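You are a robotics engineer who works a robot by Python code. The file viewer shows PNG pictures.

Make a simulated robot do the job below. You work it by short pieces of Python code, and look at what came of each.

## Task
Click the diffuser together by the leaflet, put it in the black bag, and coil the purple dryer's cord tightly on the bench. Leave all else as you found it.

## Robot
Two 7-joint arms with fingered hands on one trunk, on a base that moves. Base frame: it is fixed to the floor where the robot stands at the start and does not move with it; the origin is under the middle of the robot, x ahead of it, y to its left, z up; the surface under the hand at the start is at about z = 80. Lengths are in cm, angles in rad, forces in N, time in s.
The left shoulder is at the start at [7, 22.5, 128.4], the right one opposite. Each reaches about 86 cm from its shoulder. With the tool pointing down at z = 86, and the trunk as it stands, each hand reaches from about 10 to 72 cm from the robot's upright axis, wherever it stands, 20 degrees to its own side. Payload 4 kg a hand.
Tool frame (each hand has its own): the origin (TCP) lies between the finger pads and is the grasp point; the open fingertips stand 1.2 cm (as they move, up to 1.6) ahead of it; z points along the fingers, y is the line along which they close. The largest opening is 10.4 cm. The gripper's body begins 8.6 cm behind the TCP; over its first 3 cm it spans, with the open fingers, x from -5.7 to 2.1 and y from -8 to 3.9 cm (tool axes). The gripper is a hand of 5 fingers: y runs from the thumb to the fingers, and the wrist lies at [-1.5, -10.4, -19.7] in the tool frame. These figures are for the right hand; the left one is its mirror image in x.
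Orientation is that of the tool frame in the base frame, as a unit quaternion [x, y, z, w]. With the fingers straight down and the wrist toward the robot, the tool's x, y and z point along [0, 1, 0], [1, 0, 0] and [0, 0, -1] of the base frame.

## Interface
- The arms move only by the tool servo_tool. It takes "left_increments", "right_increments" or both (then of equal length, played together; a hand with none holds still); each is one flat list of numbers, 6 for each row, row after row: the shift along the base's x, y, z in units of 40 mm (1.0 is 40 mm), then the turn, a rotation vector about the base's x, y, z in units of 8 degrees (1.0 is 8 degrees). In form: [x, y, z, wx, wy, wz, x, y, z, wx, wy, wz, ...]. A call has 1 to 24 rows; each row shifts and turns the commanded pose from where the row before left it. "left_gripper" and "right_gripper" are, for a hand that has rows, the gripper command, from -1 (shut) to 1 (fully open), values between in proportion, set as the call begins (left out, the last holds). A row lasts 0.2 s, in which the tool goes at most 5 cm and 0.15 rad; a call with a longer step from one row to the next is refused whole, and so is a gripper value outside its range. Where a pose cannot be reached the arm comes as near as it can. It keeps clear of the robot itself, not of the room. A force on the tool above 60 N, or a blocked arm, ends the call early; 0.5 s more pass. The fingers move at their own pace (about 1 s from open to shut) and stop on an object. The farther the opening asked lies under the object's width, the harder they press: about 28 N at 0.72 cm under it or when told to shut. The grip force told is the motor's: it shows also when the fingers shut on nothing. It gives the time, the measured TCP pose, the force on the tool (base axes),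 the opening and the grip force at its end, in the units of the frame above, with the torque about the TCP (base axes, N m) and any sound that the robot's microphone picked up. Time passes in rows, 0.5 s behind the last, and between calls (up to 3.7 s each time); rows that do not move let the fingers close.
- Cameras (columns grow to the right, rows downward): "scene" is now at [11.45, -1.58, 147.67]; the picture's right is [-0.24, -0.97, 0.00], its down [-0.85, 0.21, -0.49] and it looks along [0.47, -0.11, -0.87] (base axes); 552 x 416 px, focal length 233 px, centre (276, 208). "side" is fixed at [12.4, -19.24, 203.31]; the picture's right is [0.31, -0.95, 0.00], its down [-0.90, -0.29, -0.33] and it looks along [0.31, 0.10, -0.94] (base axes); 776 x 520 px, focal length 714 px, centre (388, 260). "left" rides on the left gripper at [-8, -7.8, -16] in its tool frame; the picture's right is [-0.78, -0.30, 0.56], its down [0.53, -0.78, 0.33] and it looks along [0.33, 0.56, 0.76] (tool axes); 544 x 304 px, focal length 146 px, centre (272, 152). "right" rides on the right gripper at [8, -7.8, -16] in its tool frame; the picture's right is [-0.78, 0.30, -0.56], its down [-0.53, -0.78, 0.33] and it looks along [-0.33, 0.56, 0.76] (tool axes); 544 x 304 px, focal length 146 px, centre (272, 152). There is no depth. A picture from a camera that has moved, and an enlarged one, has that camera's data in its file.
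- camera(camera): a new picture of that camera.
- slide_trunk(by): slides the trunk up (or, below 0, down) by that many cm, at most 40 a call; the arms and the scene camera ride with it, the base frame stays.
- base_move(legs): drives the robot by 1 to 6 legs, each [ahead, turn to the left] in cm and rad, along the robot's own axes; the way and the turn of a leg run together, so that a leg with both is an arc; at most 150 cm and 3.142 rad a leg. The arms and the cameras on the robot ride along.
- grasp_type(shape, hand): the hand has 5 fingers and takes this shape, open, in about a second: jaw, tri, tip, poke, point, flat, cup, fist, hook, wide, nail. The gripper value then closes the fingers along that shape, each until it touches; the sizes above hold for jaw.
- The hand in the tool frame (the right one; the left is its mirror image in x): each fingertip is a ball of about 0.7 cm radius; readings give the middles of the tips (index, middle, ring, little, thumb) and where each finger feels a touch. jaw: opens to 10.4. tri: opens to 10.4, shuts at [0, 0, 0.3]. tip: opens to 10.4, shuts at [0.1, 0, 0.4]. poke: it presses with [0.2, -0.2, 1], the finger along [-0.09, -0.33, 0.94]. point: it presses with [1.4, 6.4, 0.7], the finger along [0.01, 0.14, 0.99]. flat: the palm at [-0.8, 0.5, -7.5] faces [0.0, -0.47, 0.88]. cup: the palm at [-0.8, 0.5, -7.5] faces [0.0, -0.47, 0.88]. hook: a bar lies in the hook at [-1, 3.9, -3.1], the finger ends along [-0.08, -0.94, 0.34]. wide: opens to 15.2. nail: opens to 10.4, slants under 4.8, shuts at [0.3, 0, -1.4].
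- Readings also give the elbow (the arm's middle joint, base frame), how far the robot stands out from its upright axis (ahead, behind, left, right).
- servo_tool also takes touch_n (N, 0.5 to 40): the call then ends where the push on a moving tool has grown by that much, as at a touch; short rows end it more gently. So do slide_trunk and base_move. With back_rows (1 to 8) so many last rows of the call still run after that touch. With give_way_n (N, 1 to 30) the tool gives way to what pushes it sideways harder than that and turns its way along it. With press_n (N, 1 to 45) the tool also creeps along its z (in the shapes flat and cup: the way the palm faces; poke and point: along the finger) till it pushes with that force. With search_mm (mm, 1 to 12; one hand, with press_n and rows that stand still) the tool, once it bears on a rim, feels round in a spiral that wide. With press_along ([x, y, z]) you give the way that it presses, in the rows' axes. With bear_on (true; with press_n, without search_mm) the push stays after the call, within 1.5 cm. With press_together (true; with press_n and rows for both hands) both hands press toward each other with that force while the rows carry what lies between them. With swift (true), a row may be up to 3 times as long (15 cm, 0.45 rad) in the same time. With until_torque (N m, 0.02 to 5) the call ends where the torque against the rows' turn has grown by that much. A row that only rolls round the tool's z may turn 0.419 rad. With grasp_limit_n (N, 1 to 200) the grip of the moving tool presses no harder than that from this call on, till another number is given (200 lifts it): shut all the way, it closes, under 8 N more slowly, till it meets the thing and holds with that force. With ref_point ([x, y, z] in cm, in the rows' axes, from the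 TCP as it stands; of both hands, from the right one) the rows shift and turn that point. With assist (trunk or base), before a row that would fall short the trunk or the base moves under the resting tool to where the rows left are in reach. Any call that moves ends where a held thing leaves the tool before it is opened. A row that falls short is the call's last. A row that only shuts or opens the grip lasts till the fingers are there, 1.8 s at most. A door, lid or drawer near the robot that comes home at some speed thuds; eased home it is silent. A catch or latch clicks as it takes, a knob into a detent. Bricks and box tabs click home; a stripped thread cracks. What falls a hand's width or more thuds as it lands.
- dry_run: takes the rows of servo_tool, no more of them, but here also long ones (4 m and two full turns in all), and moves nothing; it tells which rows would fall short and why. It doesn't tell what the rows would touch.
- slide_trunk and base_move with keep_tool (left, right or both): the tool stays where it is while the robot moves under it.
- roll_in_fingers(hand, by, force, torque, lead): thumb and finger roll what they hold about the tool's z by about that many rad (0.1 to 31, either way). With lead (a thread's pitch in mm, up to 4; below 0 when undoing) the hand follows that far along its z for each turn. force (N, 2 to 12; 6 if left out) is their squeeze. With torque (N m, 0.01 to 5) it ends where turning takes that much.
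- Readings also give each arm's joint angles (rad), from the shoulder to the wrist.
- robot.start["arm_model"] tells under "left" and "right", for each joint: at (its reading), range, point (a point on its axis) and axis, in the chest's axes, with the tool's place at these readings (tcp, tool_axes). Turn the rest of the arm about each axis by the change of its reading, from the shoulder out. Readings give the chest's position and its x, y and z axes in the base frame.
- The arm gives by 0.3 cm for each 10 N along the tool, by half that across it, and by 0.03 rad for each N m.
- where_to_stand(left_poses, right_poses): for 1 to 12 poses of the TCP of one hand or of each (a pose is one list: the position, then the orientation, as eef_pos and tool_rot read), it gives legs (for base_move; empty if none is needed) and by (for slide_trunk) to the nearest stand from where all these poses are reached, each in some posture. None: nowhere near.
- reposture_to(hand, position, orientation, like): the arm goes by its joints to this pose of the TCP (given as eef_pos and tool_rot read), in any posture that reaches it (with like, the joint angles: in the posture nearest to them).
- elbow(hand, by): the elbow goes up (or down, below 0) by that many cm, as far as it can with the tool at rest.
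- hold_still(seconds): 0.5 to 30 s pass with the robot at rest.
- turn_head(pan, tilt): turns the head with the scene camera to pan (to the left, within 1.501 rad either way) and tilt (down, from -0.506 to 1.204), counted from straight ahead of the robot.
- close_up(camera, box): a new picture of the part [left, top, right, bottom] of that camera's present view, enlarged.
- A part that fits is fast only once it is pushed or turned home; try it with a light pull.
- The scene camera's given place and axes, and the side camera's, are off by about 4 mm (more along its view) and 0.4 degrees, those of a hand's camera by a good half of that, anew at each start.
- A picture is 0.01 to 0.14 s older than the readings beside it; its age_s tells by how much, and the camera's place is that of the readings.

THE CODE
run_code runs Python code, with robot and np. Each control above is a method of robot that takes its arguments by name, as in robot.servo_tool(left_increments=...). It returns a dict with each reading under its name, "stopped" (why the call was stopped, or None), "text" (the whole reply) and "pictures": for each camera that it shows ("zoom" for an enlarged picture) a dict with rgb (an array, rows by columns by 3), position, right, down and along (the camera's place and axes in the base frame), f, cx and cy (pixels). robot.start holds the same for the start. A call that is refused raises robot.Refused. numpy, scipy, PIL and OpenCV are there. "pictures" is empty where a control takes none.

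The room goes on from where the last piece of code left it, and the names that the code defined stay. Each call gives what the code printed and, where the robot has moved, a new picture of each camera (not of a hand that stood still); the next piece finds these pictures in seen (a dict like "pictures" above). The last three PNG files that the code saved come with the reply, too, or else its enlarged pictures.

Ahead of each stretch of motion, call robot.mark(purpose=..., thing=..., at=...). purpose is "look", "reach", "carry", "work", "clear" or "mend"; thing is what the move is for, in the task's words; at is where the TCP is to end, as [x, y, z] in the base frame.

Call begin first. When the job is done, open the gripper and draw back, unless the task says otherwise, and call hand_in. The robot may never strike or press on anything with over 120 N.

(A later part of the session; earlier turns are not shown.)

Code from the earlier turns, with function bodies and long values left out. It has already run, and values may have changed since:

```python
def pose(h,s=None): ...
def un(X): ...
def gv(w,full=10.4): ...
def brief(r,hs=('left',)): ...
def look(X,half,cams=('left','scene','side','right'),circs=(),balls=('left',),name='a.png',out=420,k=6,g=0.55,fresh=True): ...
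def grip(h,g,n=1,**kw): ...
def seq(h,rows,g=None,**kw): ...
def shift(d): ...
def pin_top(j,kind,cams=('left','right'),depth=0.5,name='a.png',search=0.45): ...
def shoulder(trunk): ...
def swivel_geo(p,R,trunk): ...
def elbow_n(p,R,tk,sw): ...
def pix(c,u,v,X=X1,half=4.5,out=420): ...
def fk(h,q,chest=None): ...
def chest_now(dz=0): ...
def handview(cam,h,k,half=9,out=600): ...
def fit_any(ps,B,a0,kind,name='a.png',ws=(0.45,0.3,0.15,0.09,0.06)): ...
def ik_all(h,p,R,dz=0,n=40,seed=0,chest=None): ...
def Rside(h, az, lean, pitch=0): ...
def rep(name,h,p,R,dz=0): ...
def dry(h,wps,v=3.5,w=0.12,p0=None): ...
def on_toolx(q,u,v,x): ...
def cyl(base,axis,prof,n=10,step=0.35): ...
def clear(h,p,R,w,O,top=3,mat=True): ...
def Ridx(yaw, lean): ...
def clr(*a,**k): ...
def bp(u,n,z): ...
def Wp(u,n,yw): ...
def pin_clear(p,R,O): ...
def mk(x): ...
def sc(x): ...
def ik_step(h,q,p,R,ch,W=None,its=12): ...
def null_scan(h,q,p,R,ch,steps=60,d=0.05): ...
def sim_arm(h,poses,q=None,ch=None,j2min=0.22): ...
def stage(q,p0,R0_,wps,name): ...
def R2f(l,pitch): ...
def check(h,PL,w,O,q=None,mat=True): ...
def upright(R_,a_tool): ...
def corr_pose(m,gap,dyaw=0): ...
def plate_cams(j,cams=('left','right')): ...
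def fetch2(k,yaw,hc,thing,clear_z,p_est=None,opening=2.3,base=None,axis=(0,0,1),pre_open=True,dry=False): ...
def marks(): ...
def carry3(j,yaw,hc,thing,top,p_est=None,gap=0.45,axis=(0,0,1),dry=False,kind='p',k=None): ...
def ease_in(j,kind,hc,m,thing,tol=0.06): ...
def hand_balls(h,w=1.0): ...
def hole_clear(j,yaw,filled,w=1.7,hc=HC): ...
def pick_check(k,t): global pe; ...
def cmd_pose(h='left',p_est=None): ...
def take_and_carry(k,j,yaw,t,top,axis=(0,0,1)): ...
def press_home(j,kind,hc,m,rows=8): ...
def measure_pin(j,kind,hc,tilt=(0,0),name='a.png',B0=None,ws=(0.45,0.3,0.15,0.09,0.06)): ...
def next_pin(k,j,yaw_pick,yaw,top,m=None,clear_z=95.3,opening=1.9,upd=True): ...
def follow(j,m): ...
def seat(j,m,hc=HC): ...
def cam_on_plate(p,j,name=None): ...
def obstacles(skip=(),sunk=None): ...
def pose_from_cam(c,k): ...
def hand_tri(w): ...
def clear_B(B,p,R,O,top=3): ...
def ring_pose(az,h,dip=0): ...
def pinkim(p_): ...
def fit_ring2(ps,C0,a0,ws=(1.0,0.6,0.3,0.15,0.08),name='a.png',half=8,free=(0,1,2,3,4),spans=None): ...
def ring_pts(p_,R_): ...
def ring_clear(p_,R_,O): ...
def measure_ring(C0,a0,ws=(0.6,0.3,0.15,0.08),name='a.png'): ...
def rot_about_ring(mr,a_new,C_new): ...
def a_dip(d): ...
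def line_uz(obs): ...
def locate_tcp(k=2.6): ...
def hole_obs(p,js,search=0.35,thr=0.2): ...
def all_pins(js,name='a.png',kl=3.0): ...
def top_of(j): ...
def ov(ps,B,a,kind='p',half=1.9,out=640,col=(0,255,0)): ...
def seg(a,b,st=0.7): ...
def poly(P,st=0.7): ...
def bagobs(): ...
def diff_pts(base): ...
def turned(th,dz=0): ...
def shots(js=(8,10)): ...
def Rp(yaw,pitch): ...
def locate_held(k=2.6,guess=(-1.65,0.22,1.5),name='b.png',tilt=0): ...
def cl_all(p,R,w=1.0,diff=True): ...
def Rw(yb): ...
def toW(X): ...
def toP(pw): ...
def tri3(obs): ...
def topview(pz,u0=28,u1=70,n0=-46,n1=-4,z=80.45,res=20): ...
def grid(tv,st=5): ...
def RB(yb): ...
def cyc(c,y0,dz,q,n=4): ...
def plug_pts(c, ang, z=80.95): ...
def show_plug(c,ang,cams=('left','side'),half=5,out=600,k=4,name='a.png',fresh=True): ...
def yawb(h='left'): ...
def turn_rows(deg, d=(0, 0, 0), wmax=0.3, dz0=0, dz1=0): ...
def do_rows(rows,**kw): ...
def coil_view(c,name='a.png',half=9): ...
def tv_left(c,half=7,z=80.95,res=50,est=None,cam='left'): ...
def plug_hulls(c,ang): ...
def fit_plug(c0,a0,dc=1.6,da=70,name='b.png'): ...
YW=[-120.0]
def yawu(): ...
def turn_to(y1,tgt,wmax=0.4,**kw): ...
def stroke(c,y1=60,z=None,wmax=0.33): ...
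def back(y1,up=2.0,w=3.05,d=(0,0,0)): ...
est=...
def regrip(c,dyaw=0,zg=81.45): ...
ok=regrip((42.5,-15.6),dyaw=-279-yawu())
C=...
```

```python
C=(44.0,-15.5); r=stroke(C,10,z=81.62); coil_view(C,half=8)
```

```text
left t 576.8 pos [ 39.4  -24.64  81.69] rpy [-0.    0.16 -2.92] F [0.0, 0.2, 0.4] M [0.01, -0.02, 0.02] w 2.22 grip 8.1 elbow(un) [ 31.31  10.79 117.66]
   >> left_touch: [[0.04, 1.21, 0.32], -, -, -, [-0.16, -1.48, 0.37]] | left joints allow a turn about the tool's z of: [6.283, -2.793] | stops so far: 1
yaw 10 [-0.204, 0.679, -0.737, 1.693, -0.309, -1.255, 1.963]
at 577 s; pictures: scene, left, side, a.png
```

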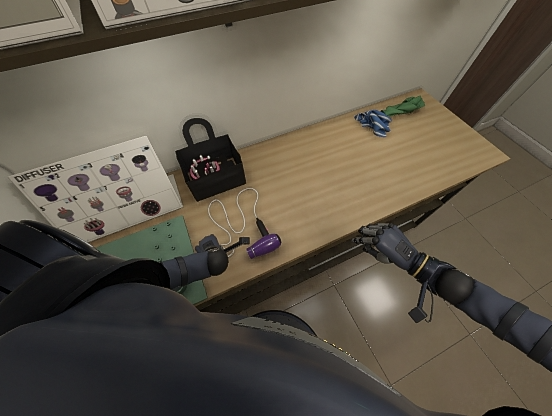

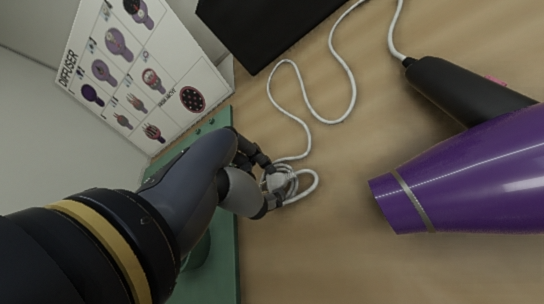

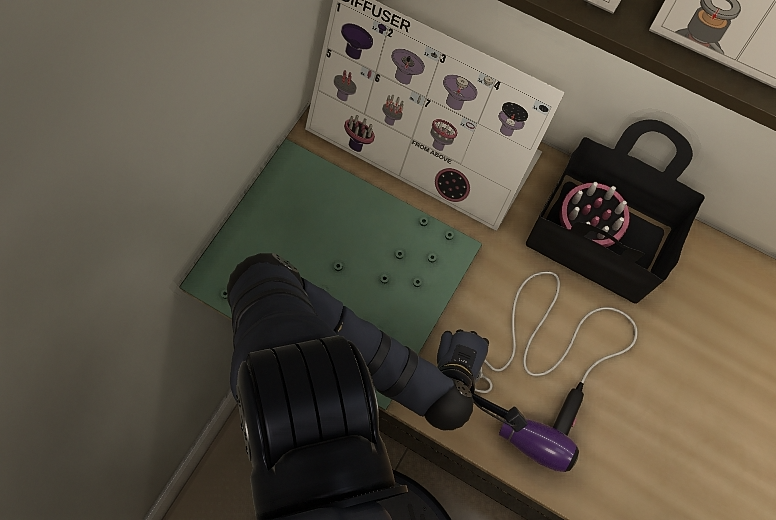

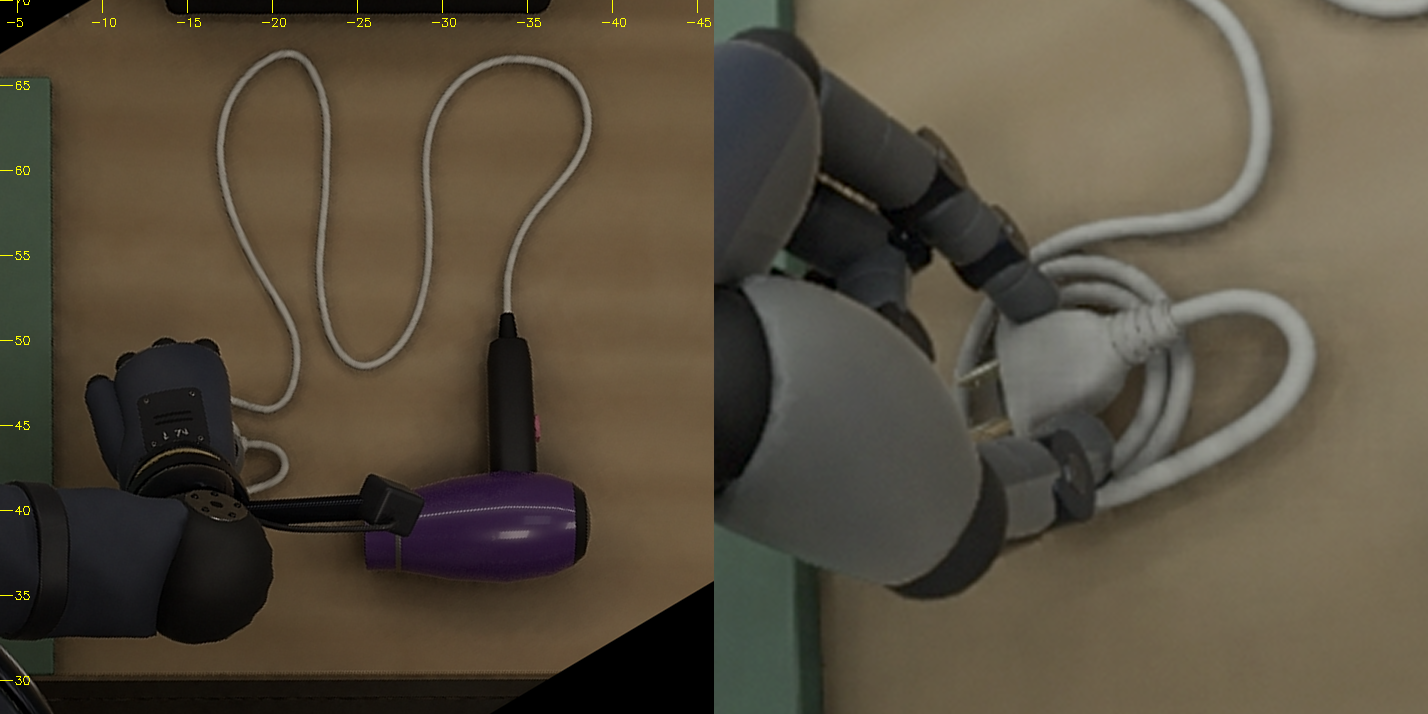

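```python
r=stroke(C,125,z=81.62)
if r is None: r=stroke(C,100,z=81.62)
coil_view(C,half=8)
```

```text
left t 579.1 pos [ 39.47 -24.91  81.55] rpy [  0.22  -0.04 112.37] F [-0.8, 1.0, 1.4] M [-0.01, 0.01, -0.04] w 2.22 grip 7.8 elbow(un) [ 26.29  -6.35 111.41]
   >> left_touch: [[-0.11, 1.2, 0.46], -, -, -, [-0.03, -1.55, 0.27]] | left joints allow a turn about the tool's z of: [6.283, -0.698] | stops so far: 1
yaw 125 [0.075, 0.12, 0.045, 1.227, -0.044, -1.936, 2.869]
at 579 s; pictures: scene, left, side, a.png
```

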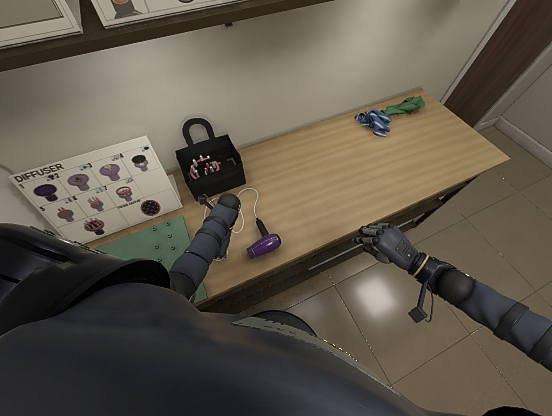

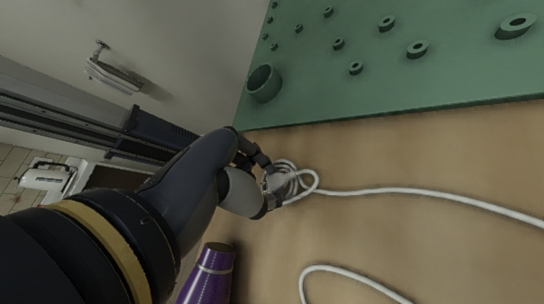

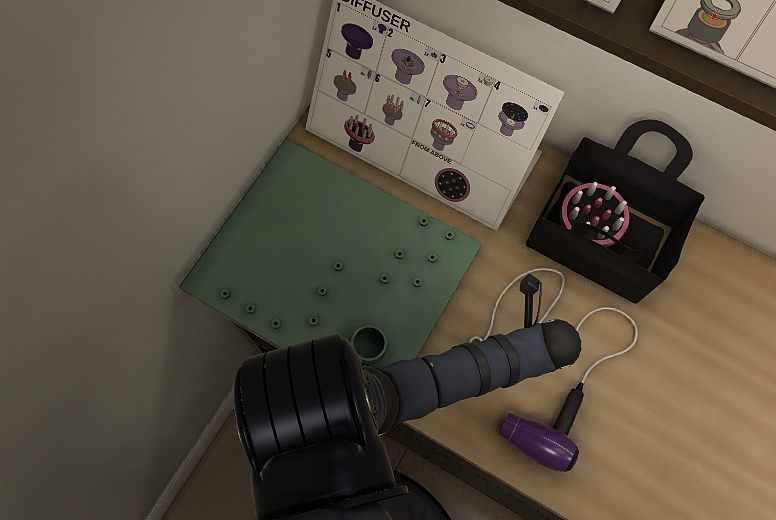

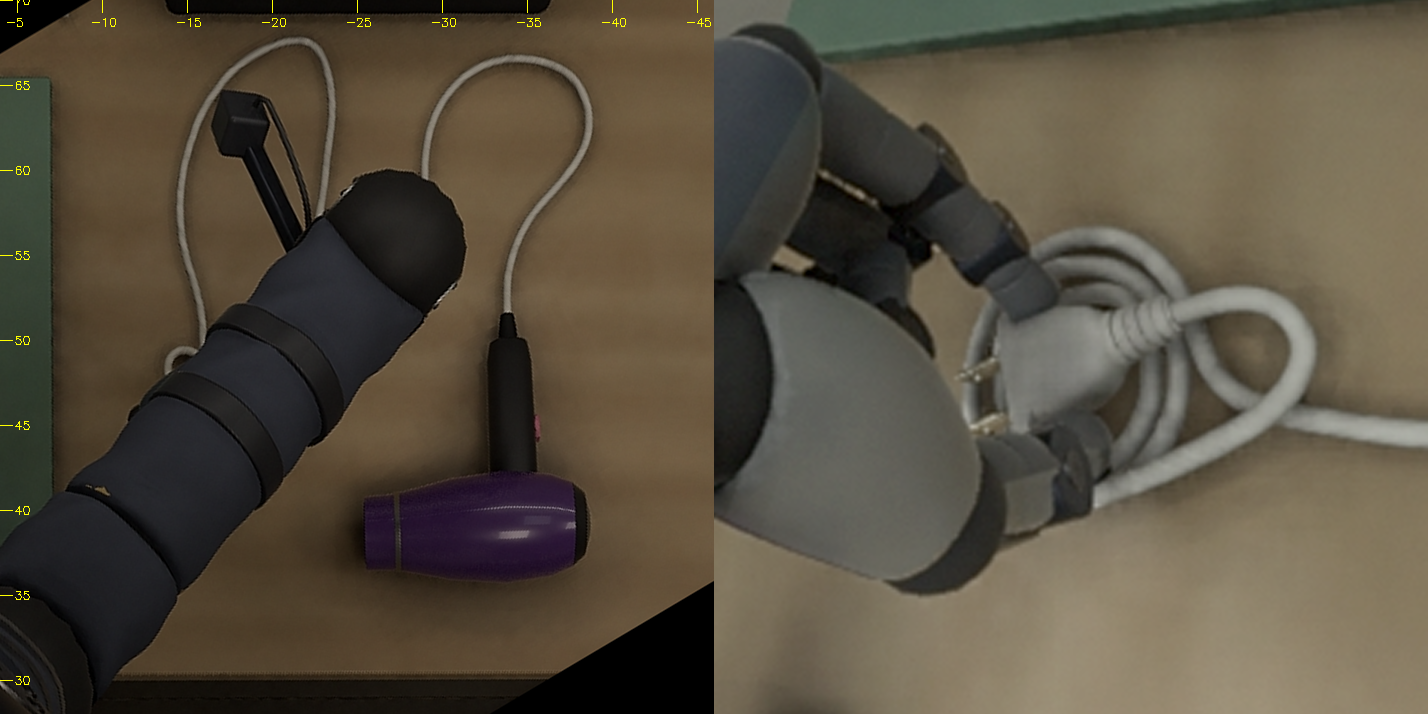

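```python
ang=351.35+(yawu()+279)
r=back(-260,up=1.9)
if r is not None:
    est=fit_plug(C,ang,da=150); coil_view(C)
```

```text
left t 584.7 pos [ 39.51 -24.99  83.41] rpy [-0.    0.11 87.02] F [0.0, 0.1, -0.6] M [0.02, -0.01, 0.03] w 3.13 grip 0.1 elbow(un) [ 48.85  -7.62 127.64]
   >> left joints allow a turn about the tool's z of: [1.571, -6.283] | stops so far: 1
yaw -260 [0.967, 0.672, -2.075, 1.408, -1.798, 1.286, 0.328]
plug [ 44.   -16.   737.93] 2809
at 585 s; pictures: scene, left, side, b.png, a.png
```

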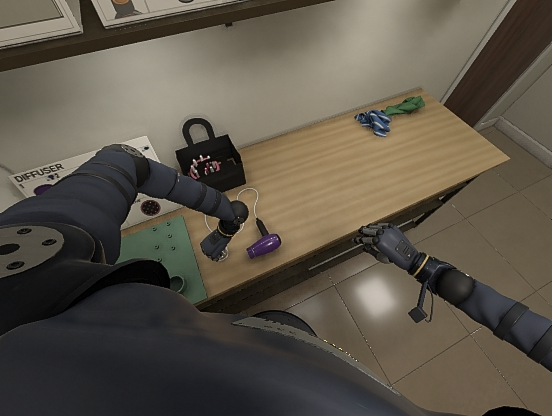

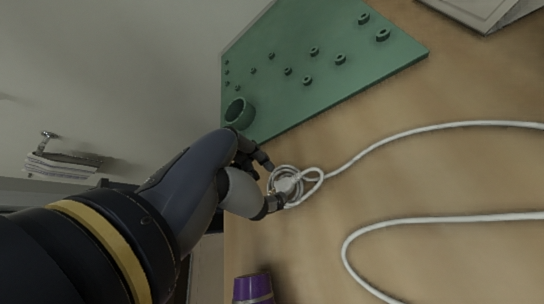

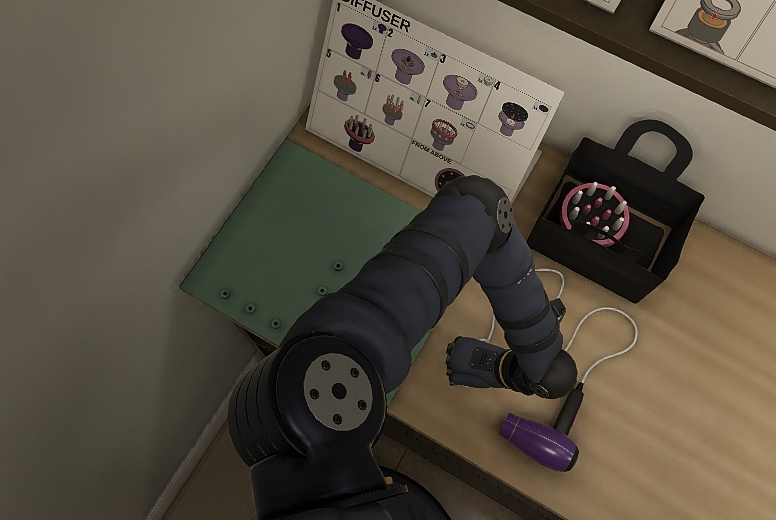

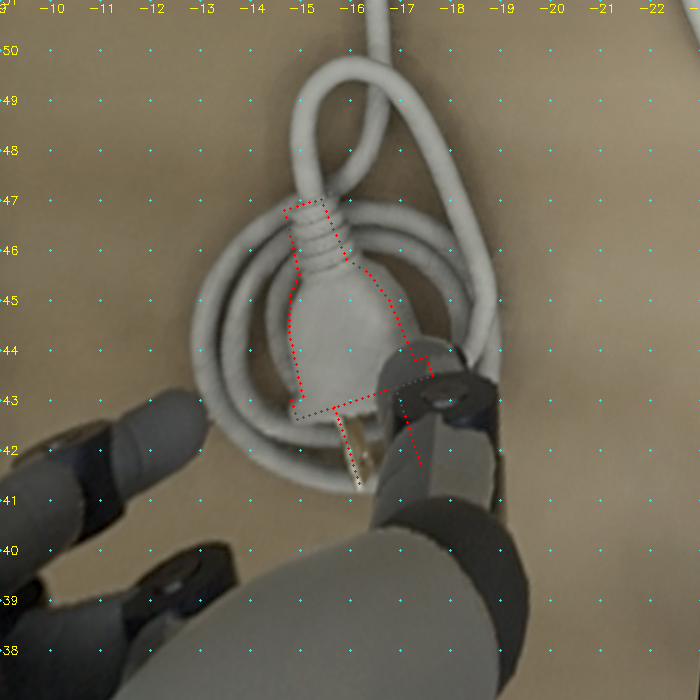

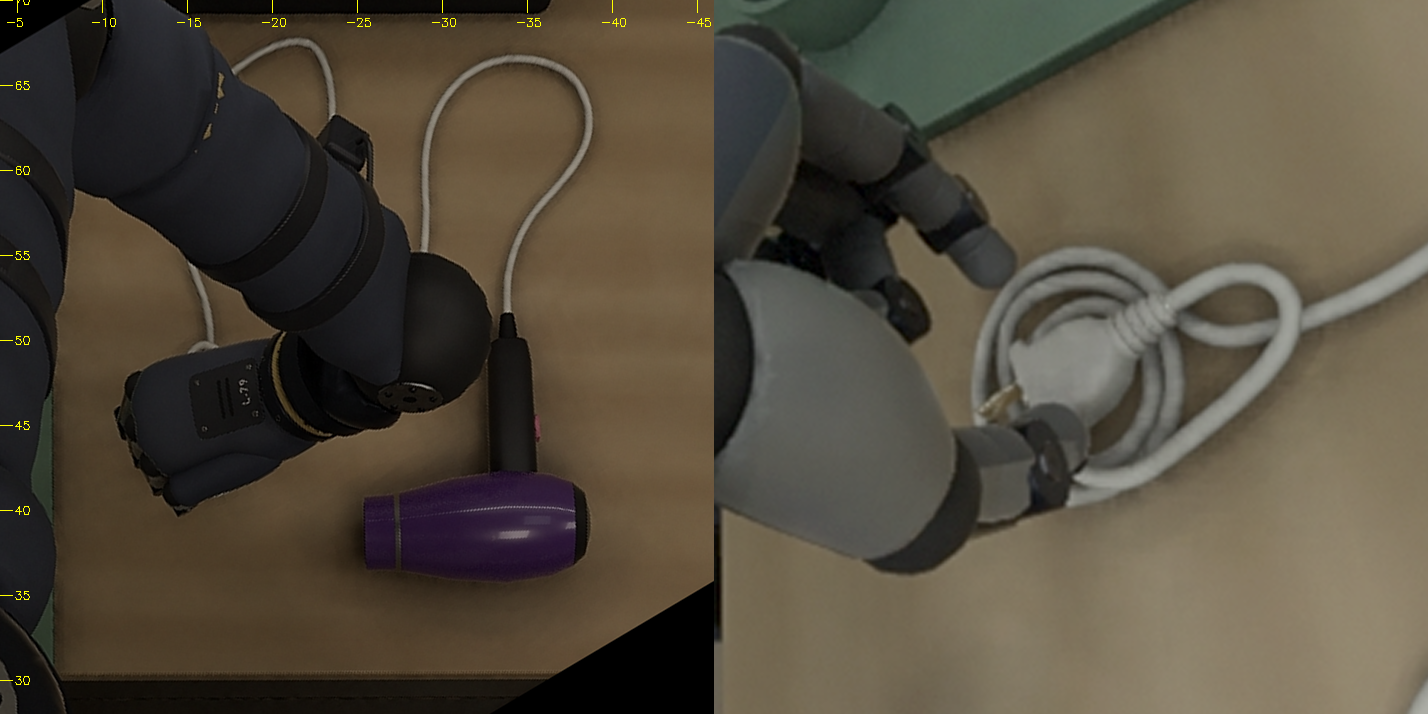

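```python
def pinch_at(est,fx=0.25,fy=0.25):
    a_=np.radians(est[2]); e1=np.array([np.cos(a_),np.sin(a_)]); e2=np.array([-e1[1],e1[0]]); c=np.array(est[:2])+fx*e1+fy*e2
    y=est[2]+90; y+=360*np.round((yawu()-y)/360); return c,y-yawu()
c,dy=pinch_at(est); print(c,dy)
ok=regrip(c,dyaw=dy,zg=81.5)
Z=look(bp(*c,81),5.5,cams=('left','right'),out=600,k=3.5,g=0.7,name='b.png')
if ok:
    C=(44.0,-16.0); r=stroke(C,-70,z=pose('left')[0][2]+0.1); coil_view(C,half=8)
```

```text
[ 44.16 -15.69] 8.201283789803995
left t 586.2 pos [ 39.72 -25.04  82.06] rpy [ 0.01  0.23 95.39] F [-0.1, -0.6, 1.3] M [-0.04, -0.04, -0.01] w 3.18 grip 0.0 elbow(un) [ 48.35  -7.78 126.69]
   >> left joints allow a turn about the tool's z of: [1.745, -6.283] | stops so far: 1 | stopped in row 4 (left hand): the force on the tool changed by as much as was asked; the commanded pose now lies on the row's line, as far along as the tool got
   STOPPED: stopped in row 4 (left hand): the force on the tool changed by as much as was asked; the commanded pose now lies on the row's line, as far along as the tool got
at 586 s; pictures: scene, left, side, b.png
```

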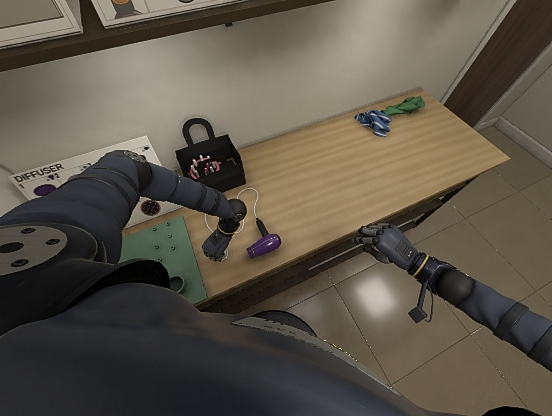

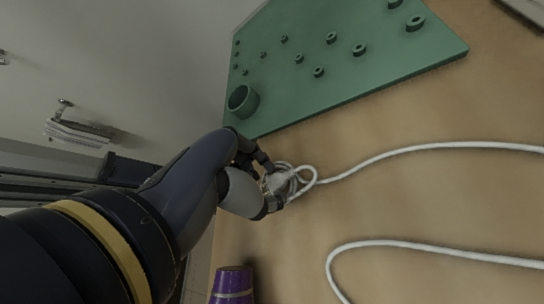

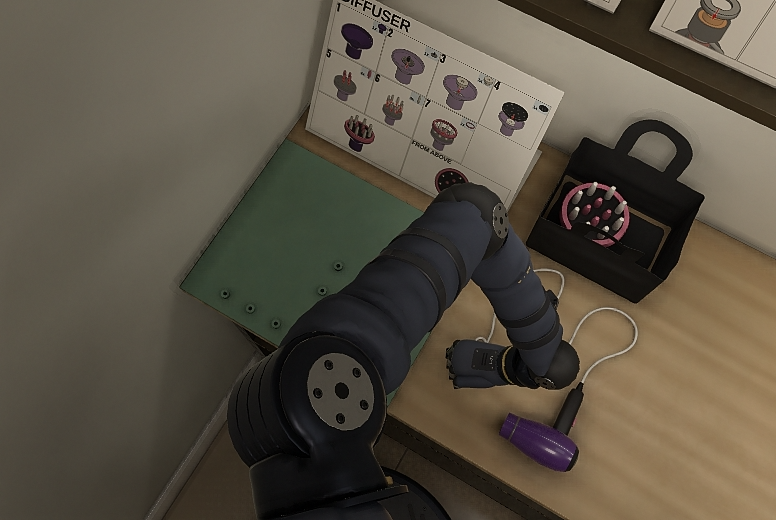

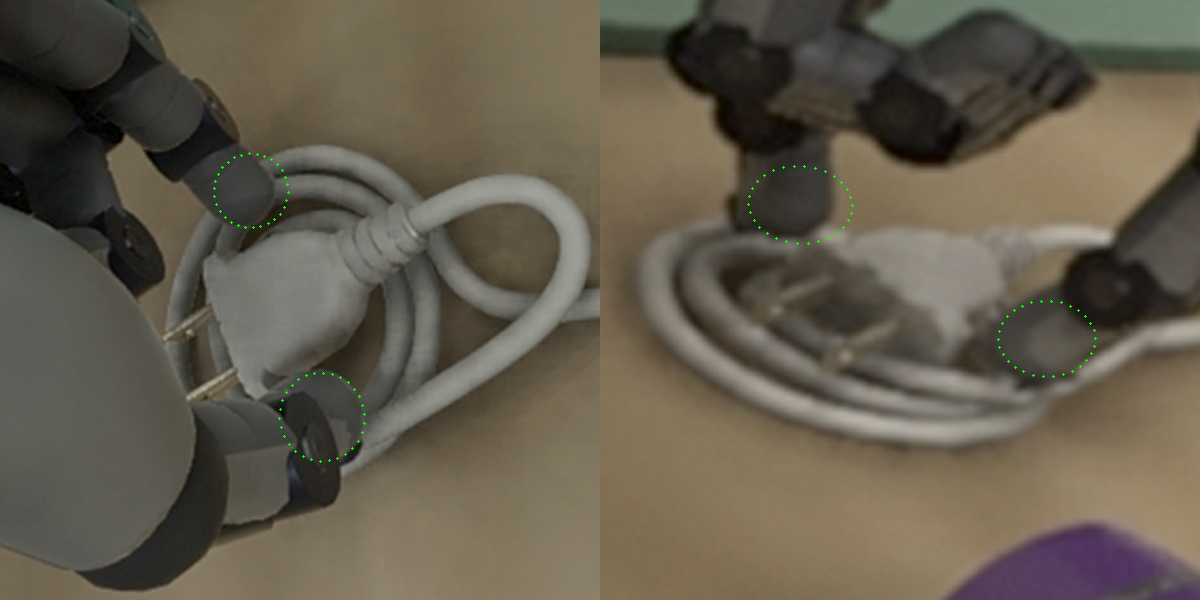

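```python
p,R=pose('left'); ty=R.apply([0,1,0])
r=seq('left',[shift(ty*0.1+[0,0,0.05]),shift(ty*0.05),shift([0,0,-0.25]),shift([0,0,-0.2]),shift([0,0,-0.12])],g=gv(2.6),touch_n=4)
if pose('left')[0][2]<81.8:
    r=grip('left',-1,n=1,grasp_limit_n=8)
Z=look(bp(*c,81),5.5,cams=('left','right'),out=600,k=3.5,g=0.7,name='b.png')
```

```text
left t 587.7 pos [ 39.67 -24.95  81.89] rpy [ 0.01  0.11 95.39] F [0.0, -0.6, 2.5] M [-0.01, 0.01, -0.05] w 2.63 grip 7.2 elbow(un) [ 48.21  -7.6  126.44]
   >> left_touch: [[-0.01, 1.41, 0.34], -, -, -, [-0.06, -1.34, 0.17]] | left joints allow a turn about the tool's z of: [1.745, -6.283] | stops so far: 1 | stopped in row 5 (left hand): the force on the tool changed by as much as was asked; the commanded pose now lies on the row's line, as far along as the tool got
   STOPPED: stopped in row 5 (left hand): the force on the tool changed by as much as was asked; the commanded pose now lies on the row's line, as far along as the tool got
at 588 s; pictures: scene, left, side, b.png
```

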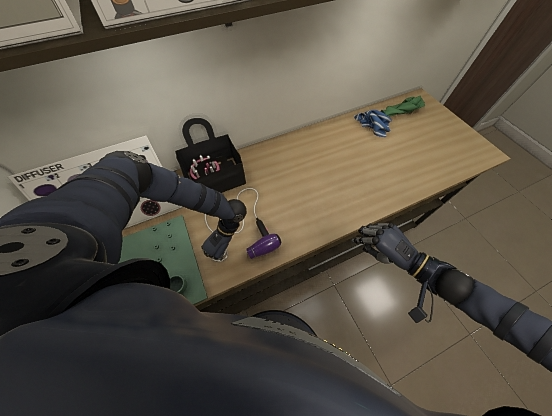

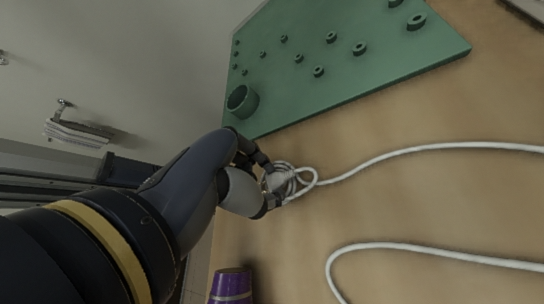

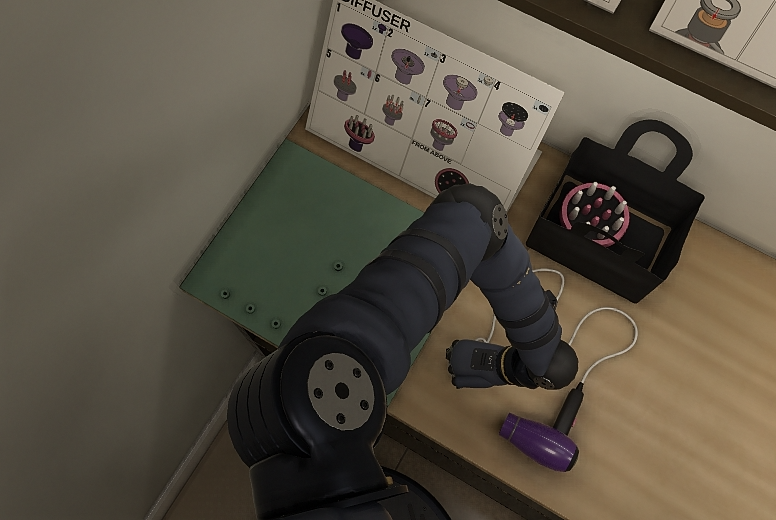

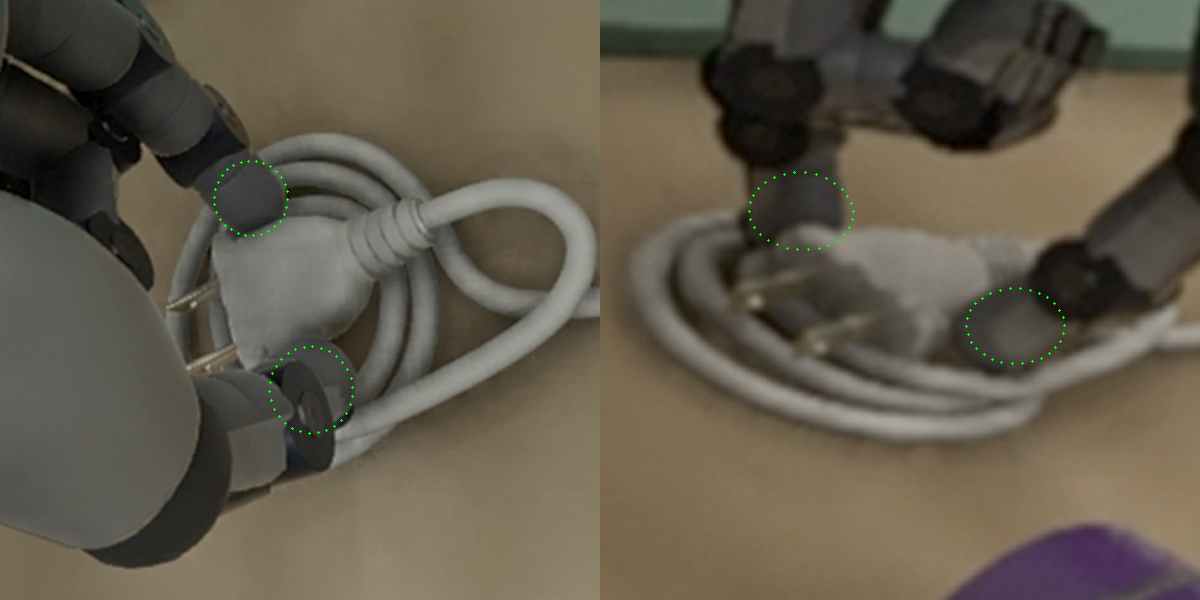

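```python
r=grip('left',-1,n=1,grasp_limit_n=8); YW[0]=-252
C=(44.0,-16.0); r=stroke(C,-70,z=81.88); coil_view(C,half=8)
```

```text
left t 588.4 pos [ 39.62 -24.94  81.92] rpy [ 0.   0.  95.5] F [-0.3, 0.0, 2.4] M [0.01, -0.02, -0.02] w 2.49 grip 8.1 elbow(un) [ 48.21  -7.6  126.44]
   >> left_mean force: [-0.21, -0.76, 1.89] | left_touch: [[0.01, 1.24, 0.43], -, -, -, [0.03, -1.36, 0.24]] | right_mean force: [-0.03, -0.08, -0.26] | left joints allow a turn about the tool's z of: [1.745, -6.283] | stops so far: 1
left t 591.4 pos [ 39.49 -25.03  81.72] rpy [ -0.11   0.12 -82.89] F [0.0, 0.5, 2.7] M [-0.01, 0.01, -0.04] w 2.55 grip 8.7 elbow(un) [ 40.15  13.63 126.11]
   >> left_touch: [[-0.02, 1.43, 0.29], -, -, -, [0.09, -1.28, 0.19]] | left joints allow a turn about the tool's z of: [4.887, -4.189] | stops so far: 1
yaw -70 [-0.028, 1.059, -1.052, 1.599, -0.438, -0.208, 1.358]
at 591 s; pictures: scene, left, side, a.png
```

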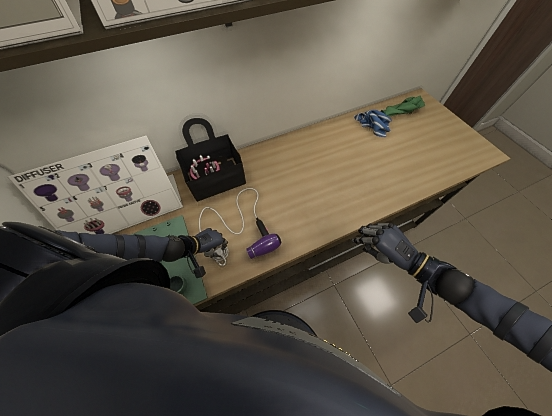

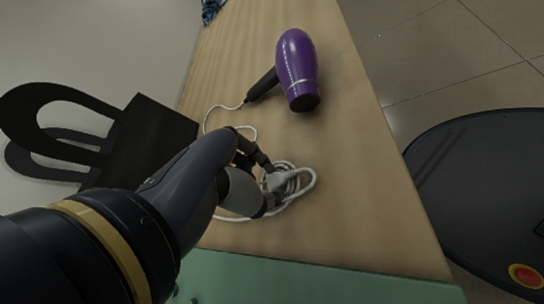

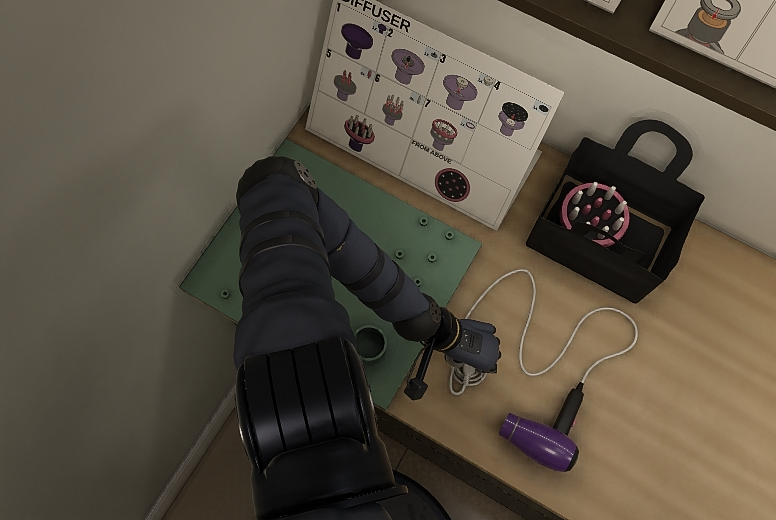

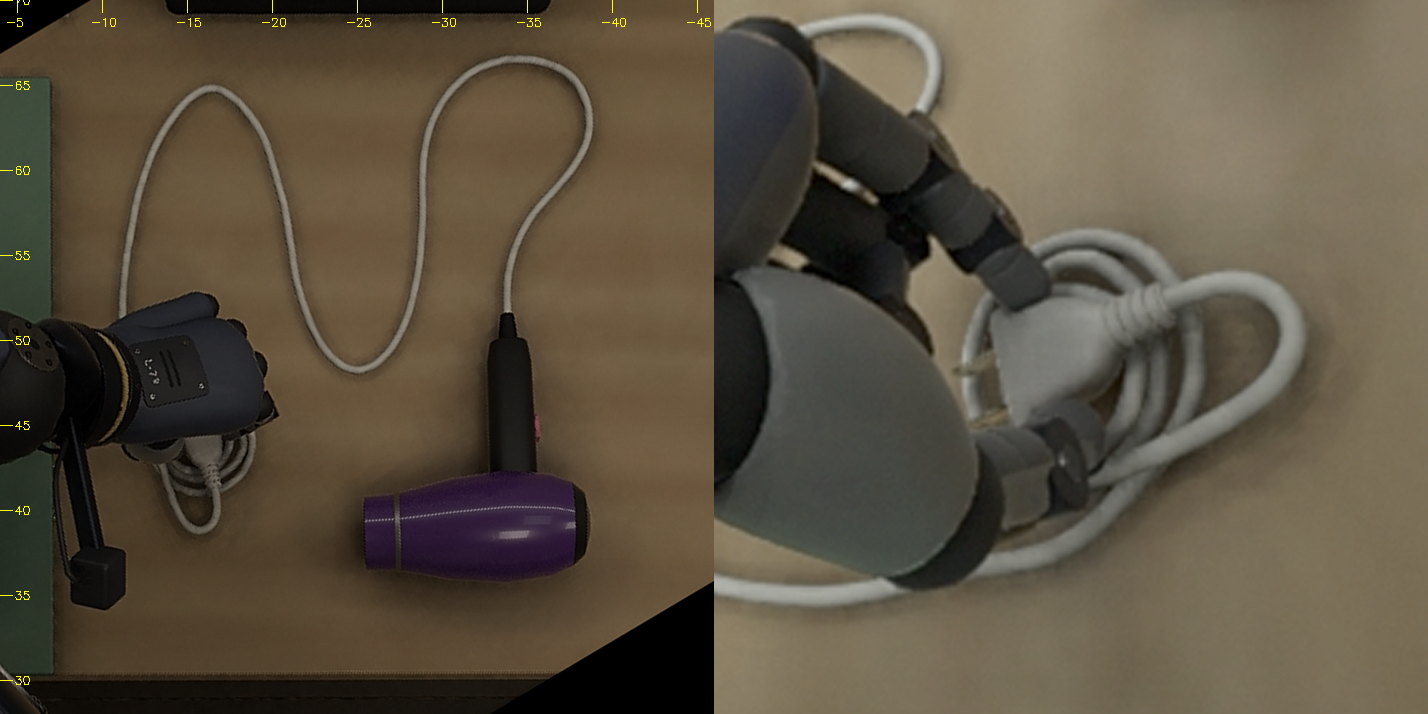

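```python
C=(44.5,-16.8); r=stroke(C,125,z=81.85)
if r is None: r=stroke(C,105,z=81.85)
coil_view(C,half=8,name='t.png')
ang=18+(yawu()+252)
r=back(-255,up=1.8,w=3.0)
if r is not None:
    est=fit_plug(C,ang,da=100); coil_view(C)
```

```text
left t 594.4 pos [ 39.55 -26.25  81.94] rpy [  0.04   0.22 112.6 ] F [0.2, 1.4, 0.6] M [0.02, 0.01, -0.03] w 2.53 grip 7.5 elbow(un) [ 25.15  -9.05 111.42]
   >> left_touch: [[-0.02, 1.32, 0.36], -, -, -, [-0.05, -1.33, 0.16]] | left joints allow a turn about the tool's z of: [6.283, -0.698] | stops so far: 1
yaw 125 [0.113, 0.038, 0.145, 1.204, -0.183, -1.93, 2.801]
left t 600.1 pos [ 39.65 -26.42  83.78] rpy [ 0.11 -0.12 91.83] F [0.2, -0.6, -0.4] M [-0.03, -0.03, 0.01] w 2.91 grip 0.1 elbow(un) [ 49.31 -10.11 128.76]
   >> left joints allow a turn about the tool's z of: [1.571, -6.283] | stops so far: 1
yaw -255 [1.054, 0.611, -2.201, 1.356, -1.63, 1.215, 0.344]
plug [ 44.25 -16.7  374.06] 2973
at 600 s; pictures: scene, left, side, t.png, b.png, a.png
```

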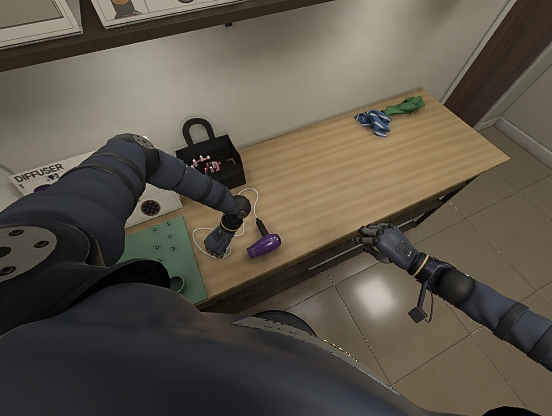

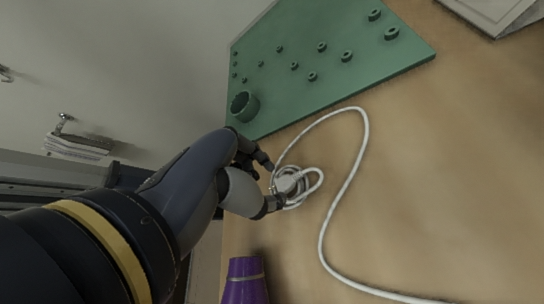

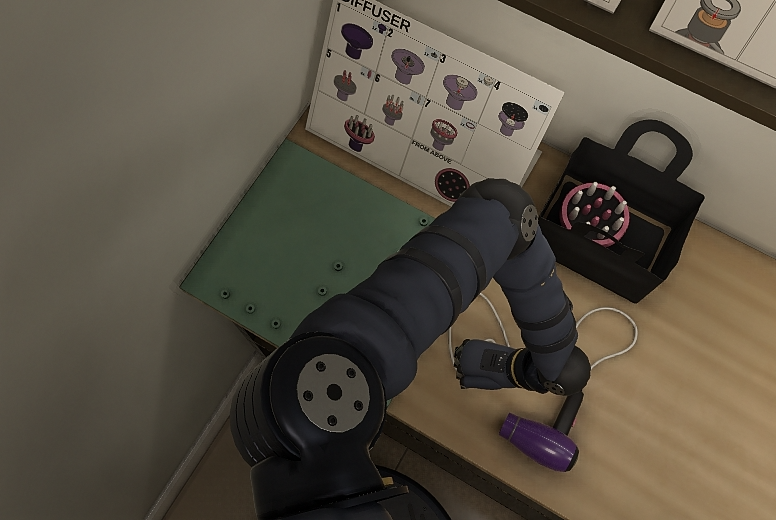

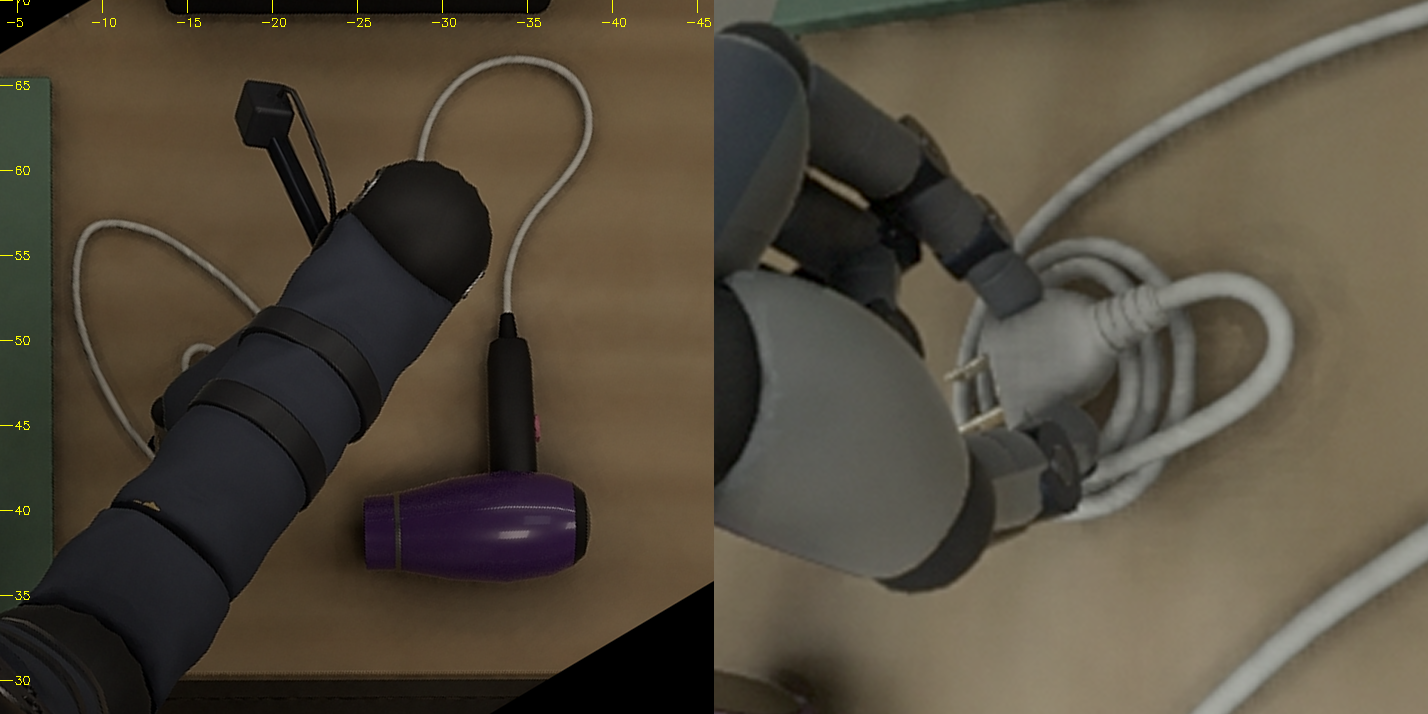

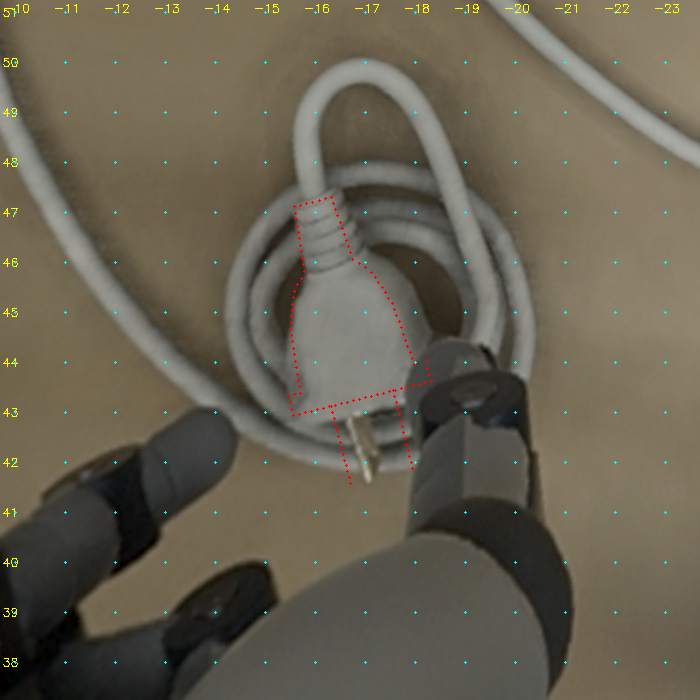

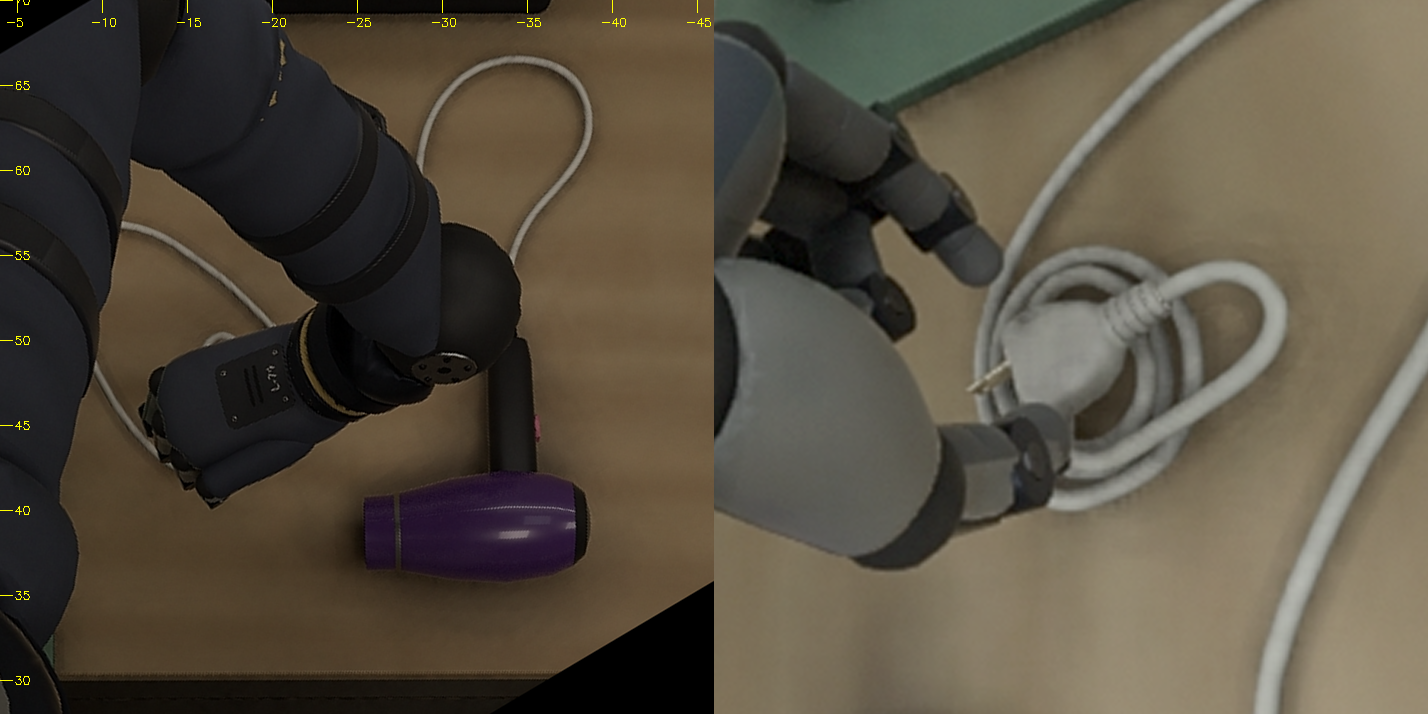

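```python
_ph=plug_hulls; PDZ=0.35
def plug_hulls(c,ang): return [h+[0,0,PDZ] for h in _ph(c,ang)]
est=fit_plug(C,ang,da=40,dc=0.8)
def regrip(c,dyaw=0,zg=81.85,zmax=82.1):
    p,R=pose('left'); d=bp(*c,zg)-p; w=np.radians(dyaw)/np.radians(8); n=max(2,int(np.ceil(abs(w))))
    rows=[list(np.array([d[0],d[1],d[2]*0.45])/4/n)+[0,0,w/n]]*n+[shift([0,0,d[2]*0.33]),shift([0,0,d[2]*0.22])]
    r=seq('left',rows,touch_n=3.0,quiet=True); YW[0]+=dyaw
    if r['stopped']:
        brief(r)
        if pose('left')[0][2]>zmax: return False
    r=grip('left',-1,n=1,grasp_limit_n=8,quiet=True); print('grip w',r['left_gripper_width'],'F',r['left_mean force'],'touch',r.get('left_touch'),un(pose('left')[0]))
    return 1.7<r['left_gripper_width']<2.9
c,dy=pinch_at(est,fx=0.15,fy=0.0); print(c,dy)
ok=regrip(c,dyaw=dy)
Z=look(bp(*c,81),5.5,cams=('left','right'),out=600,k=3.5,g=0.7,name='t.png')
if ok:
    C=(45.0,-17.0); r=stroke(C,-70,z=pose('left')[0][2]+0.02); coil_view(C,half=8)
```

```text
plug [ 44.45 -16.8  374.06] 3048
[ 44.6  -16.76] -0.48570559282552495
left t 601.7 pos [ 39.74 -26.3   82.02] rpy [-0.34  0.12 91.37] F [-0.5, 0.2, 1.6] M [-0.03, 0.0, 0.01] w 2.91 grip 0.0 elbow(un) [ 48.34 -10.63 128.24]
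   >> left joints allow a turn about the tool's z of: [1.571, -6.283] | stops so far: 1 | stopped in row 4 (left hand): the force on the tool changed by as much as was asked; the commanded pose now lies on the row's line, as far along as the tool got
   STOPPED: stopped in row 4 (left hand): the force on the tool changed by as much as was asked; the commanded pose now lies on the row's line, as far along as the tool got
grip w 1.83 F [-0.09, -0.53, 1.74] touch [[0.06, 1.34, 0.47], None, None, None, [-0.03, -1.49, 0.35]] [ 44.56 -16.93  82.02]
left t 605.8 pos [ 40.25 -26.06  82.1 ] rpy [  0.12   0.11 -82.55] F [0.5, -0.1, 0.5] M [0.01, 0.01, -0.01] w 1.82 grip 7.8 elbow(un) [ 40.26  13.08 125.98]
   >> left_touch: [[0.07, 1.39, 0.52], -, -, -, [0.06, -1.45, 0.24]] | left joints allow a turn about the tool's z of: [4.887, -5.061] | stops so far: 1
yaw -70 [-0.009, 1.052, -1.042, 1.59, -0.321, -0.204, 1.246]
at 606 s; pictures: scene, left, side, b.png, t.png, a.png
```

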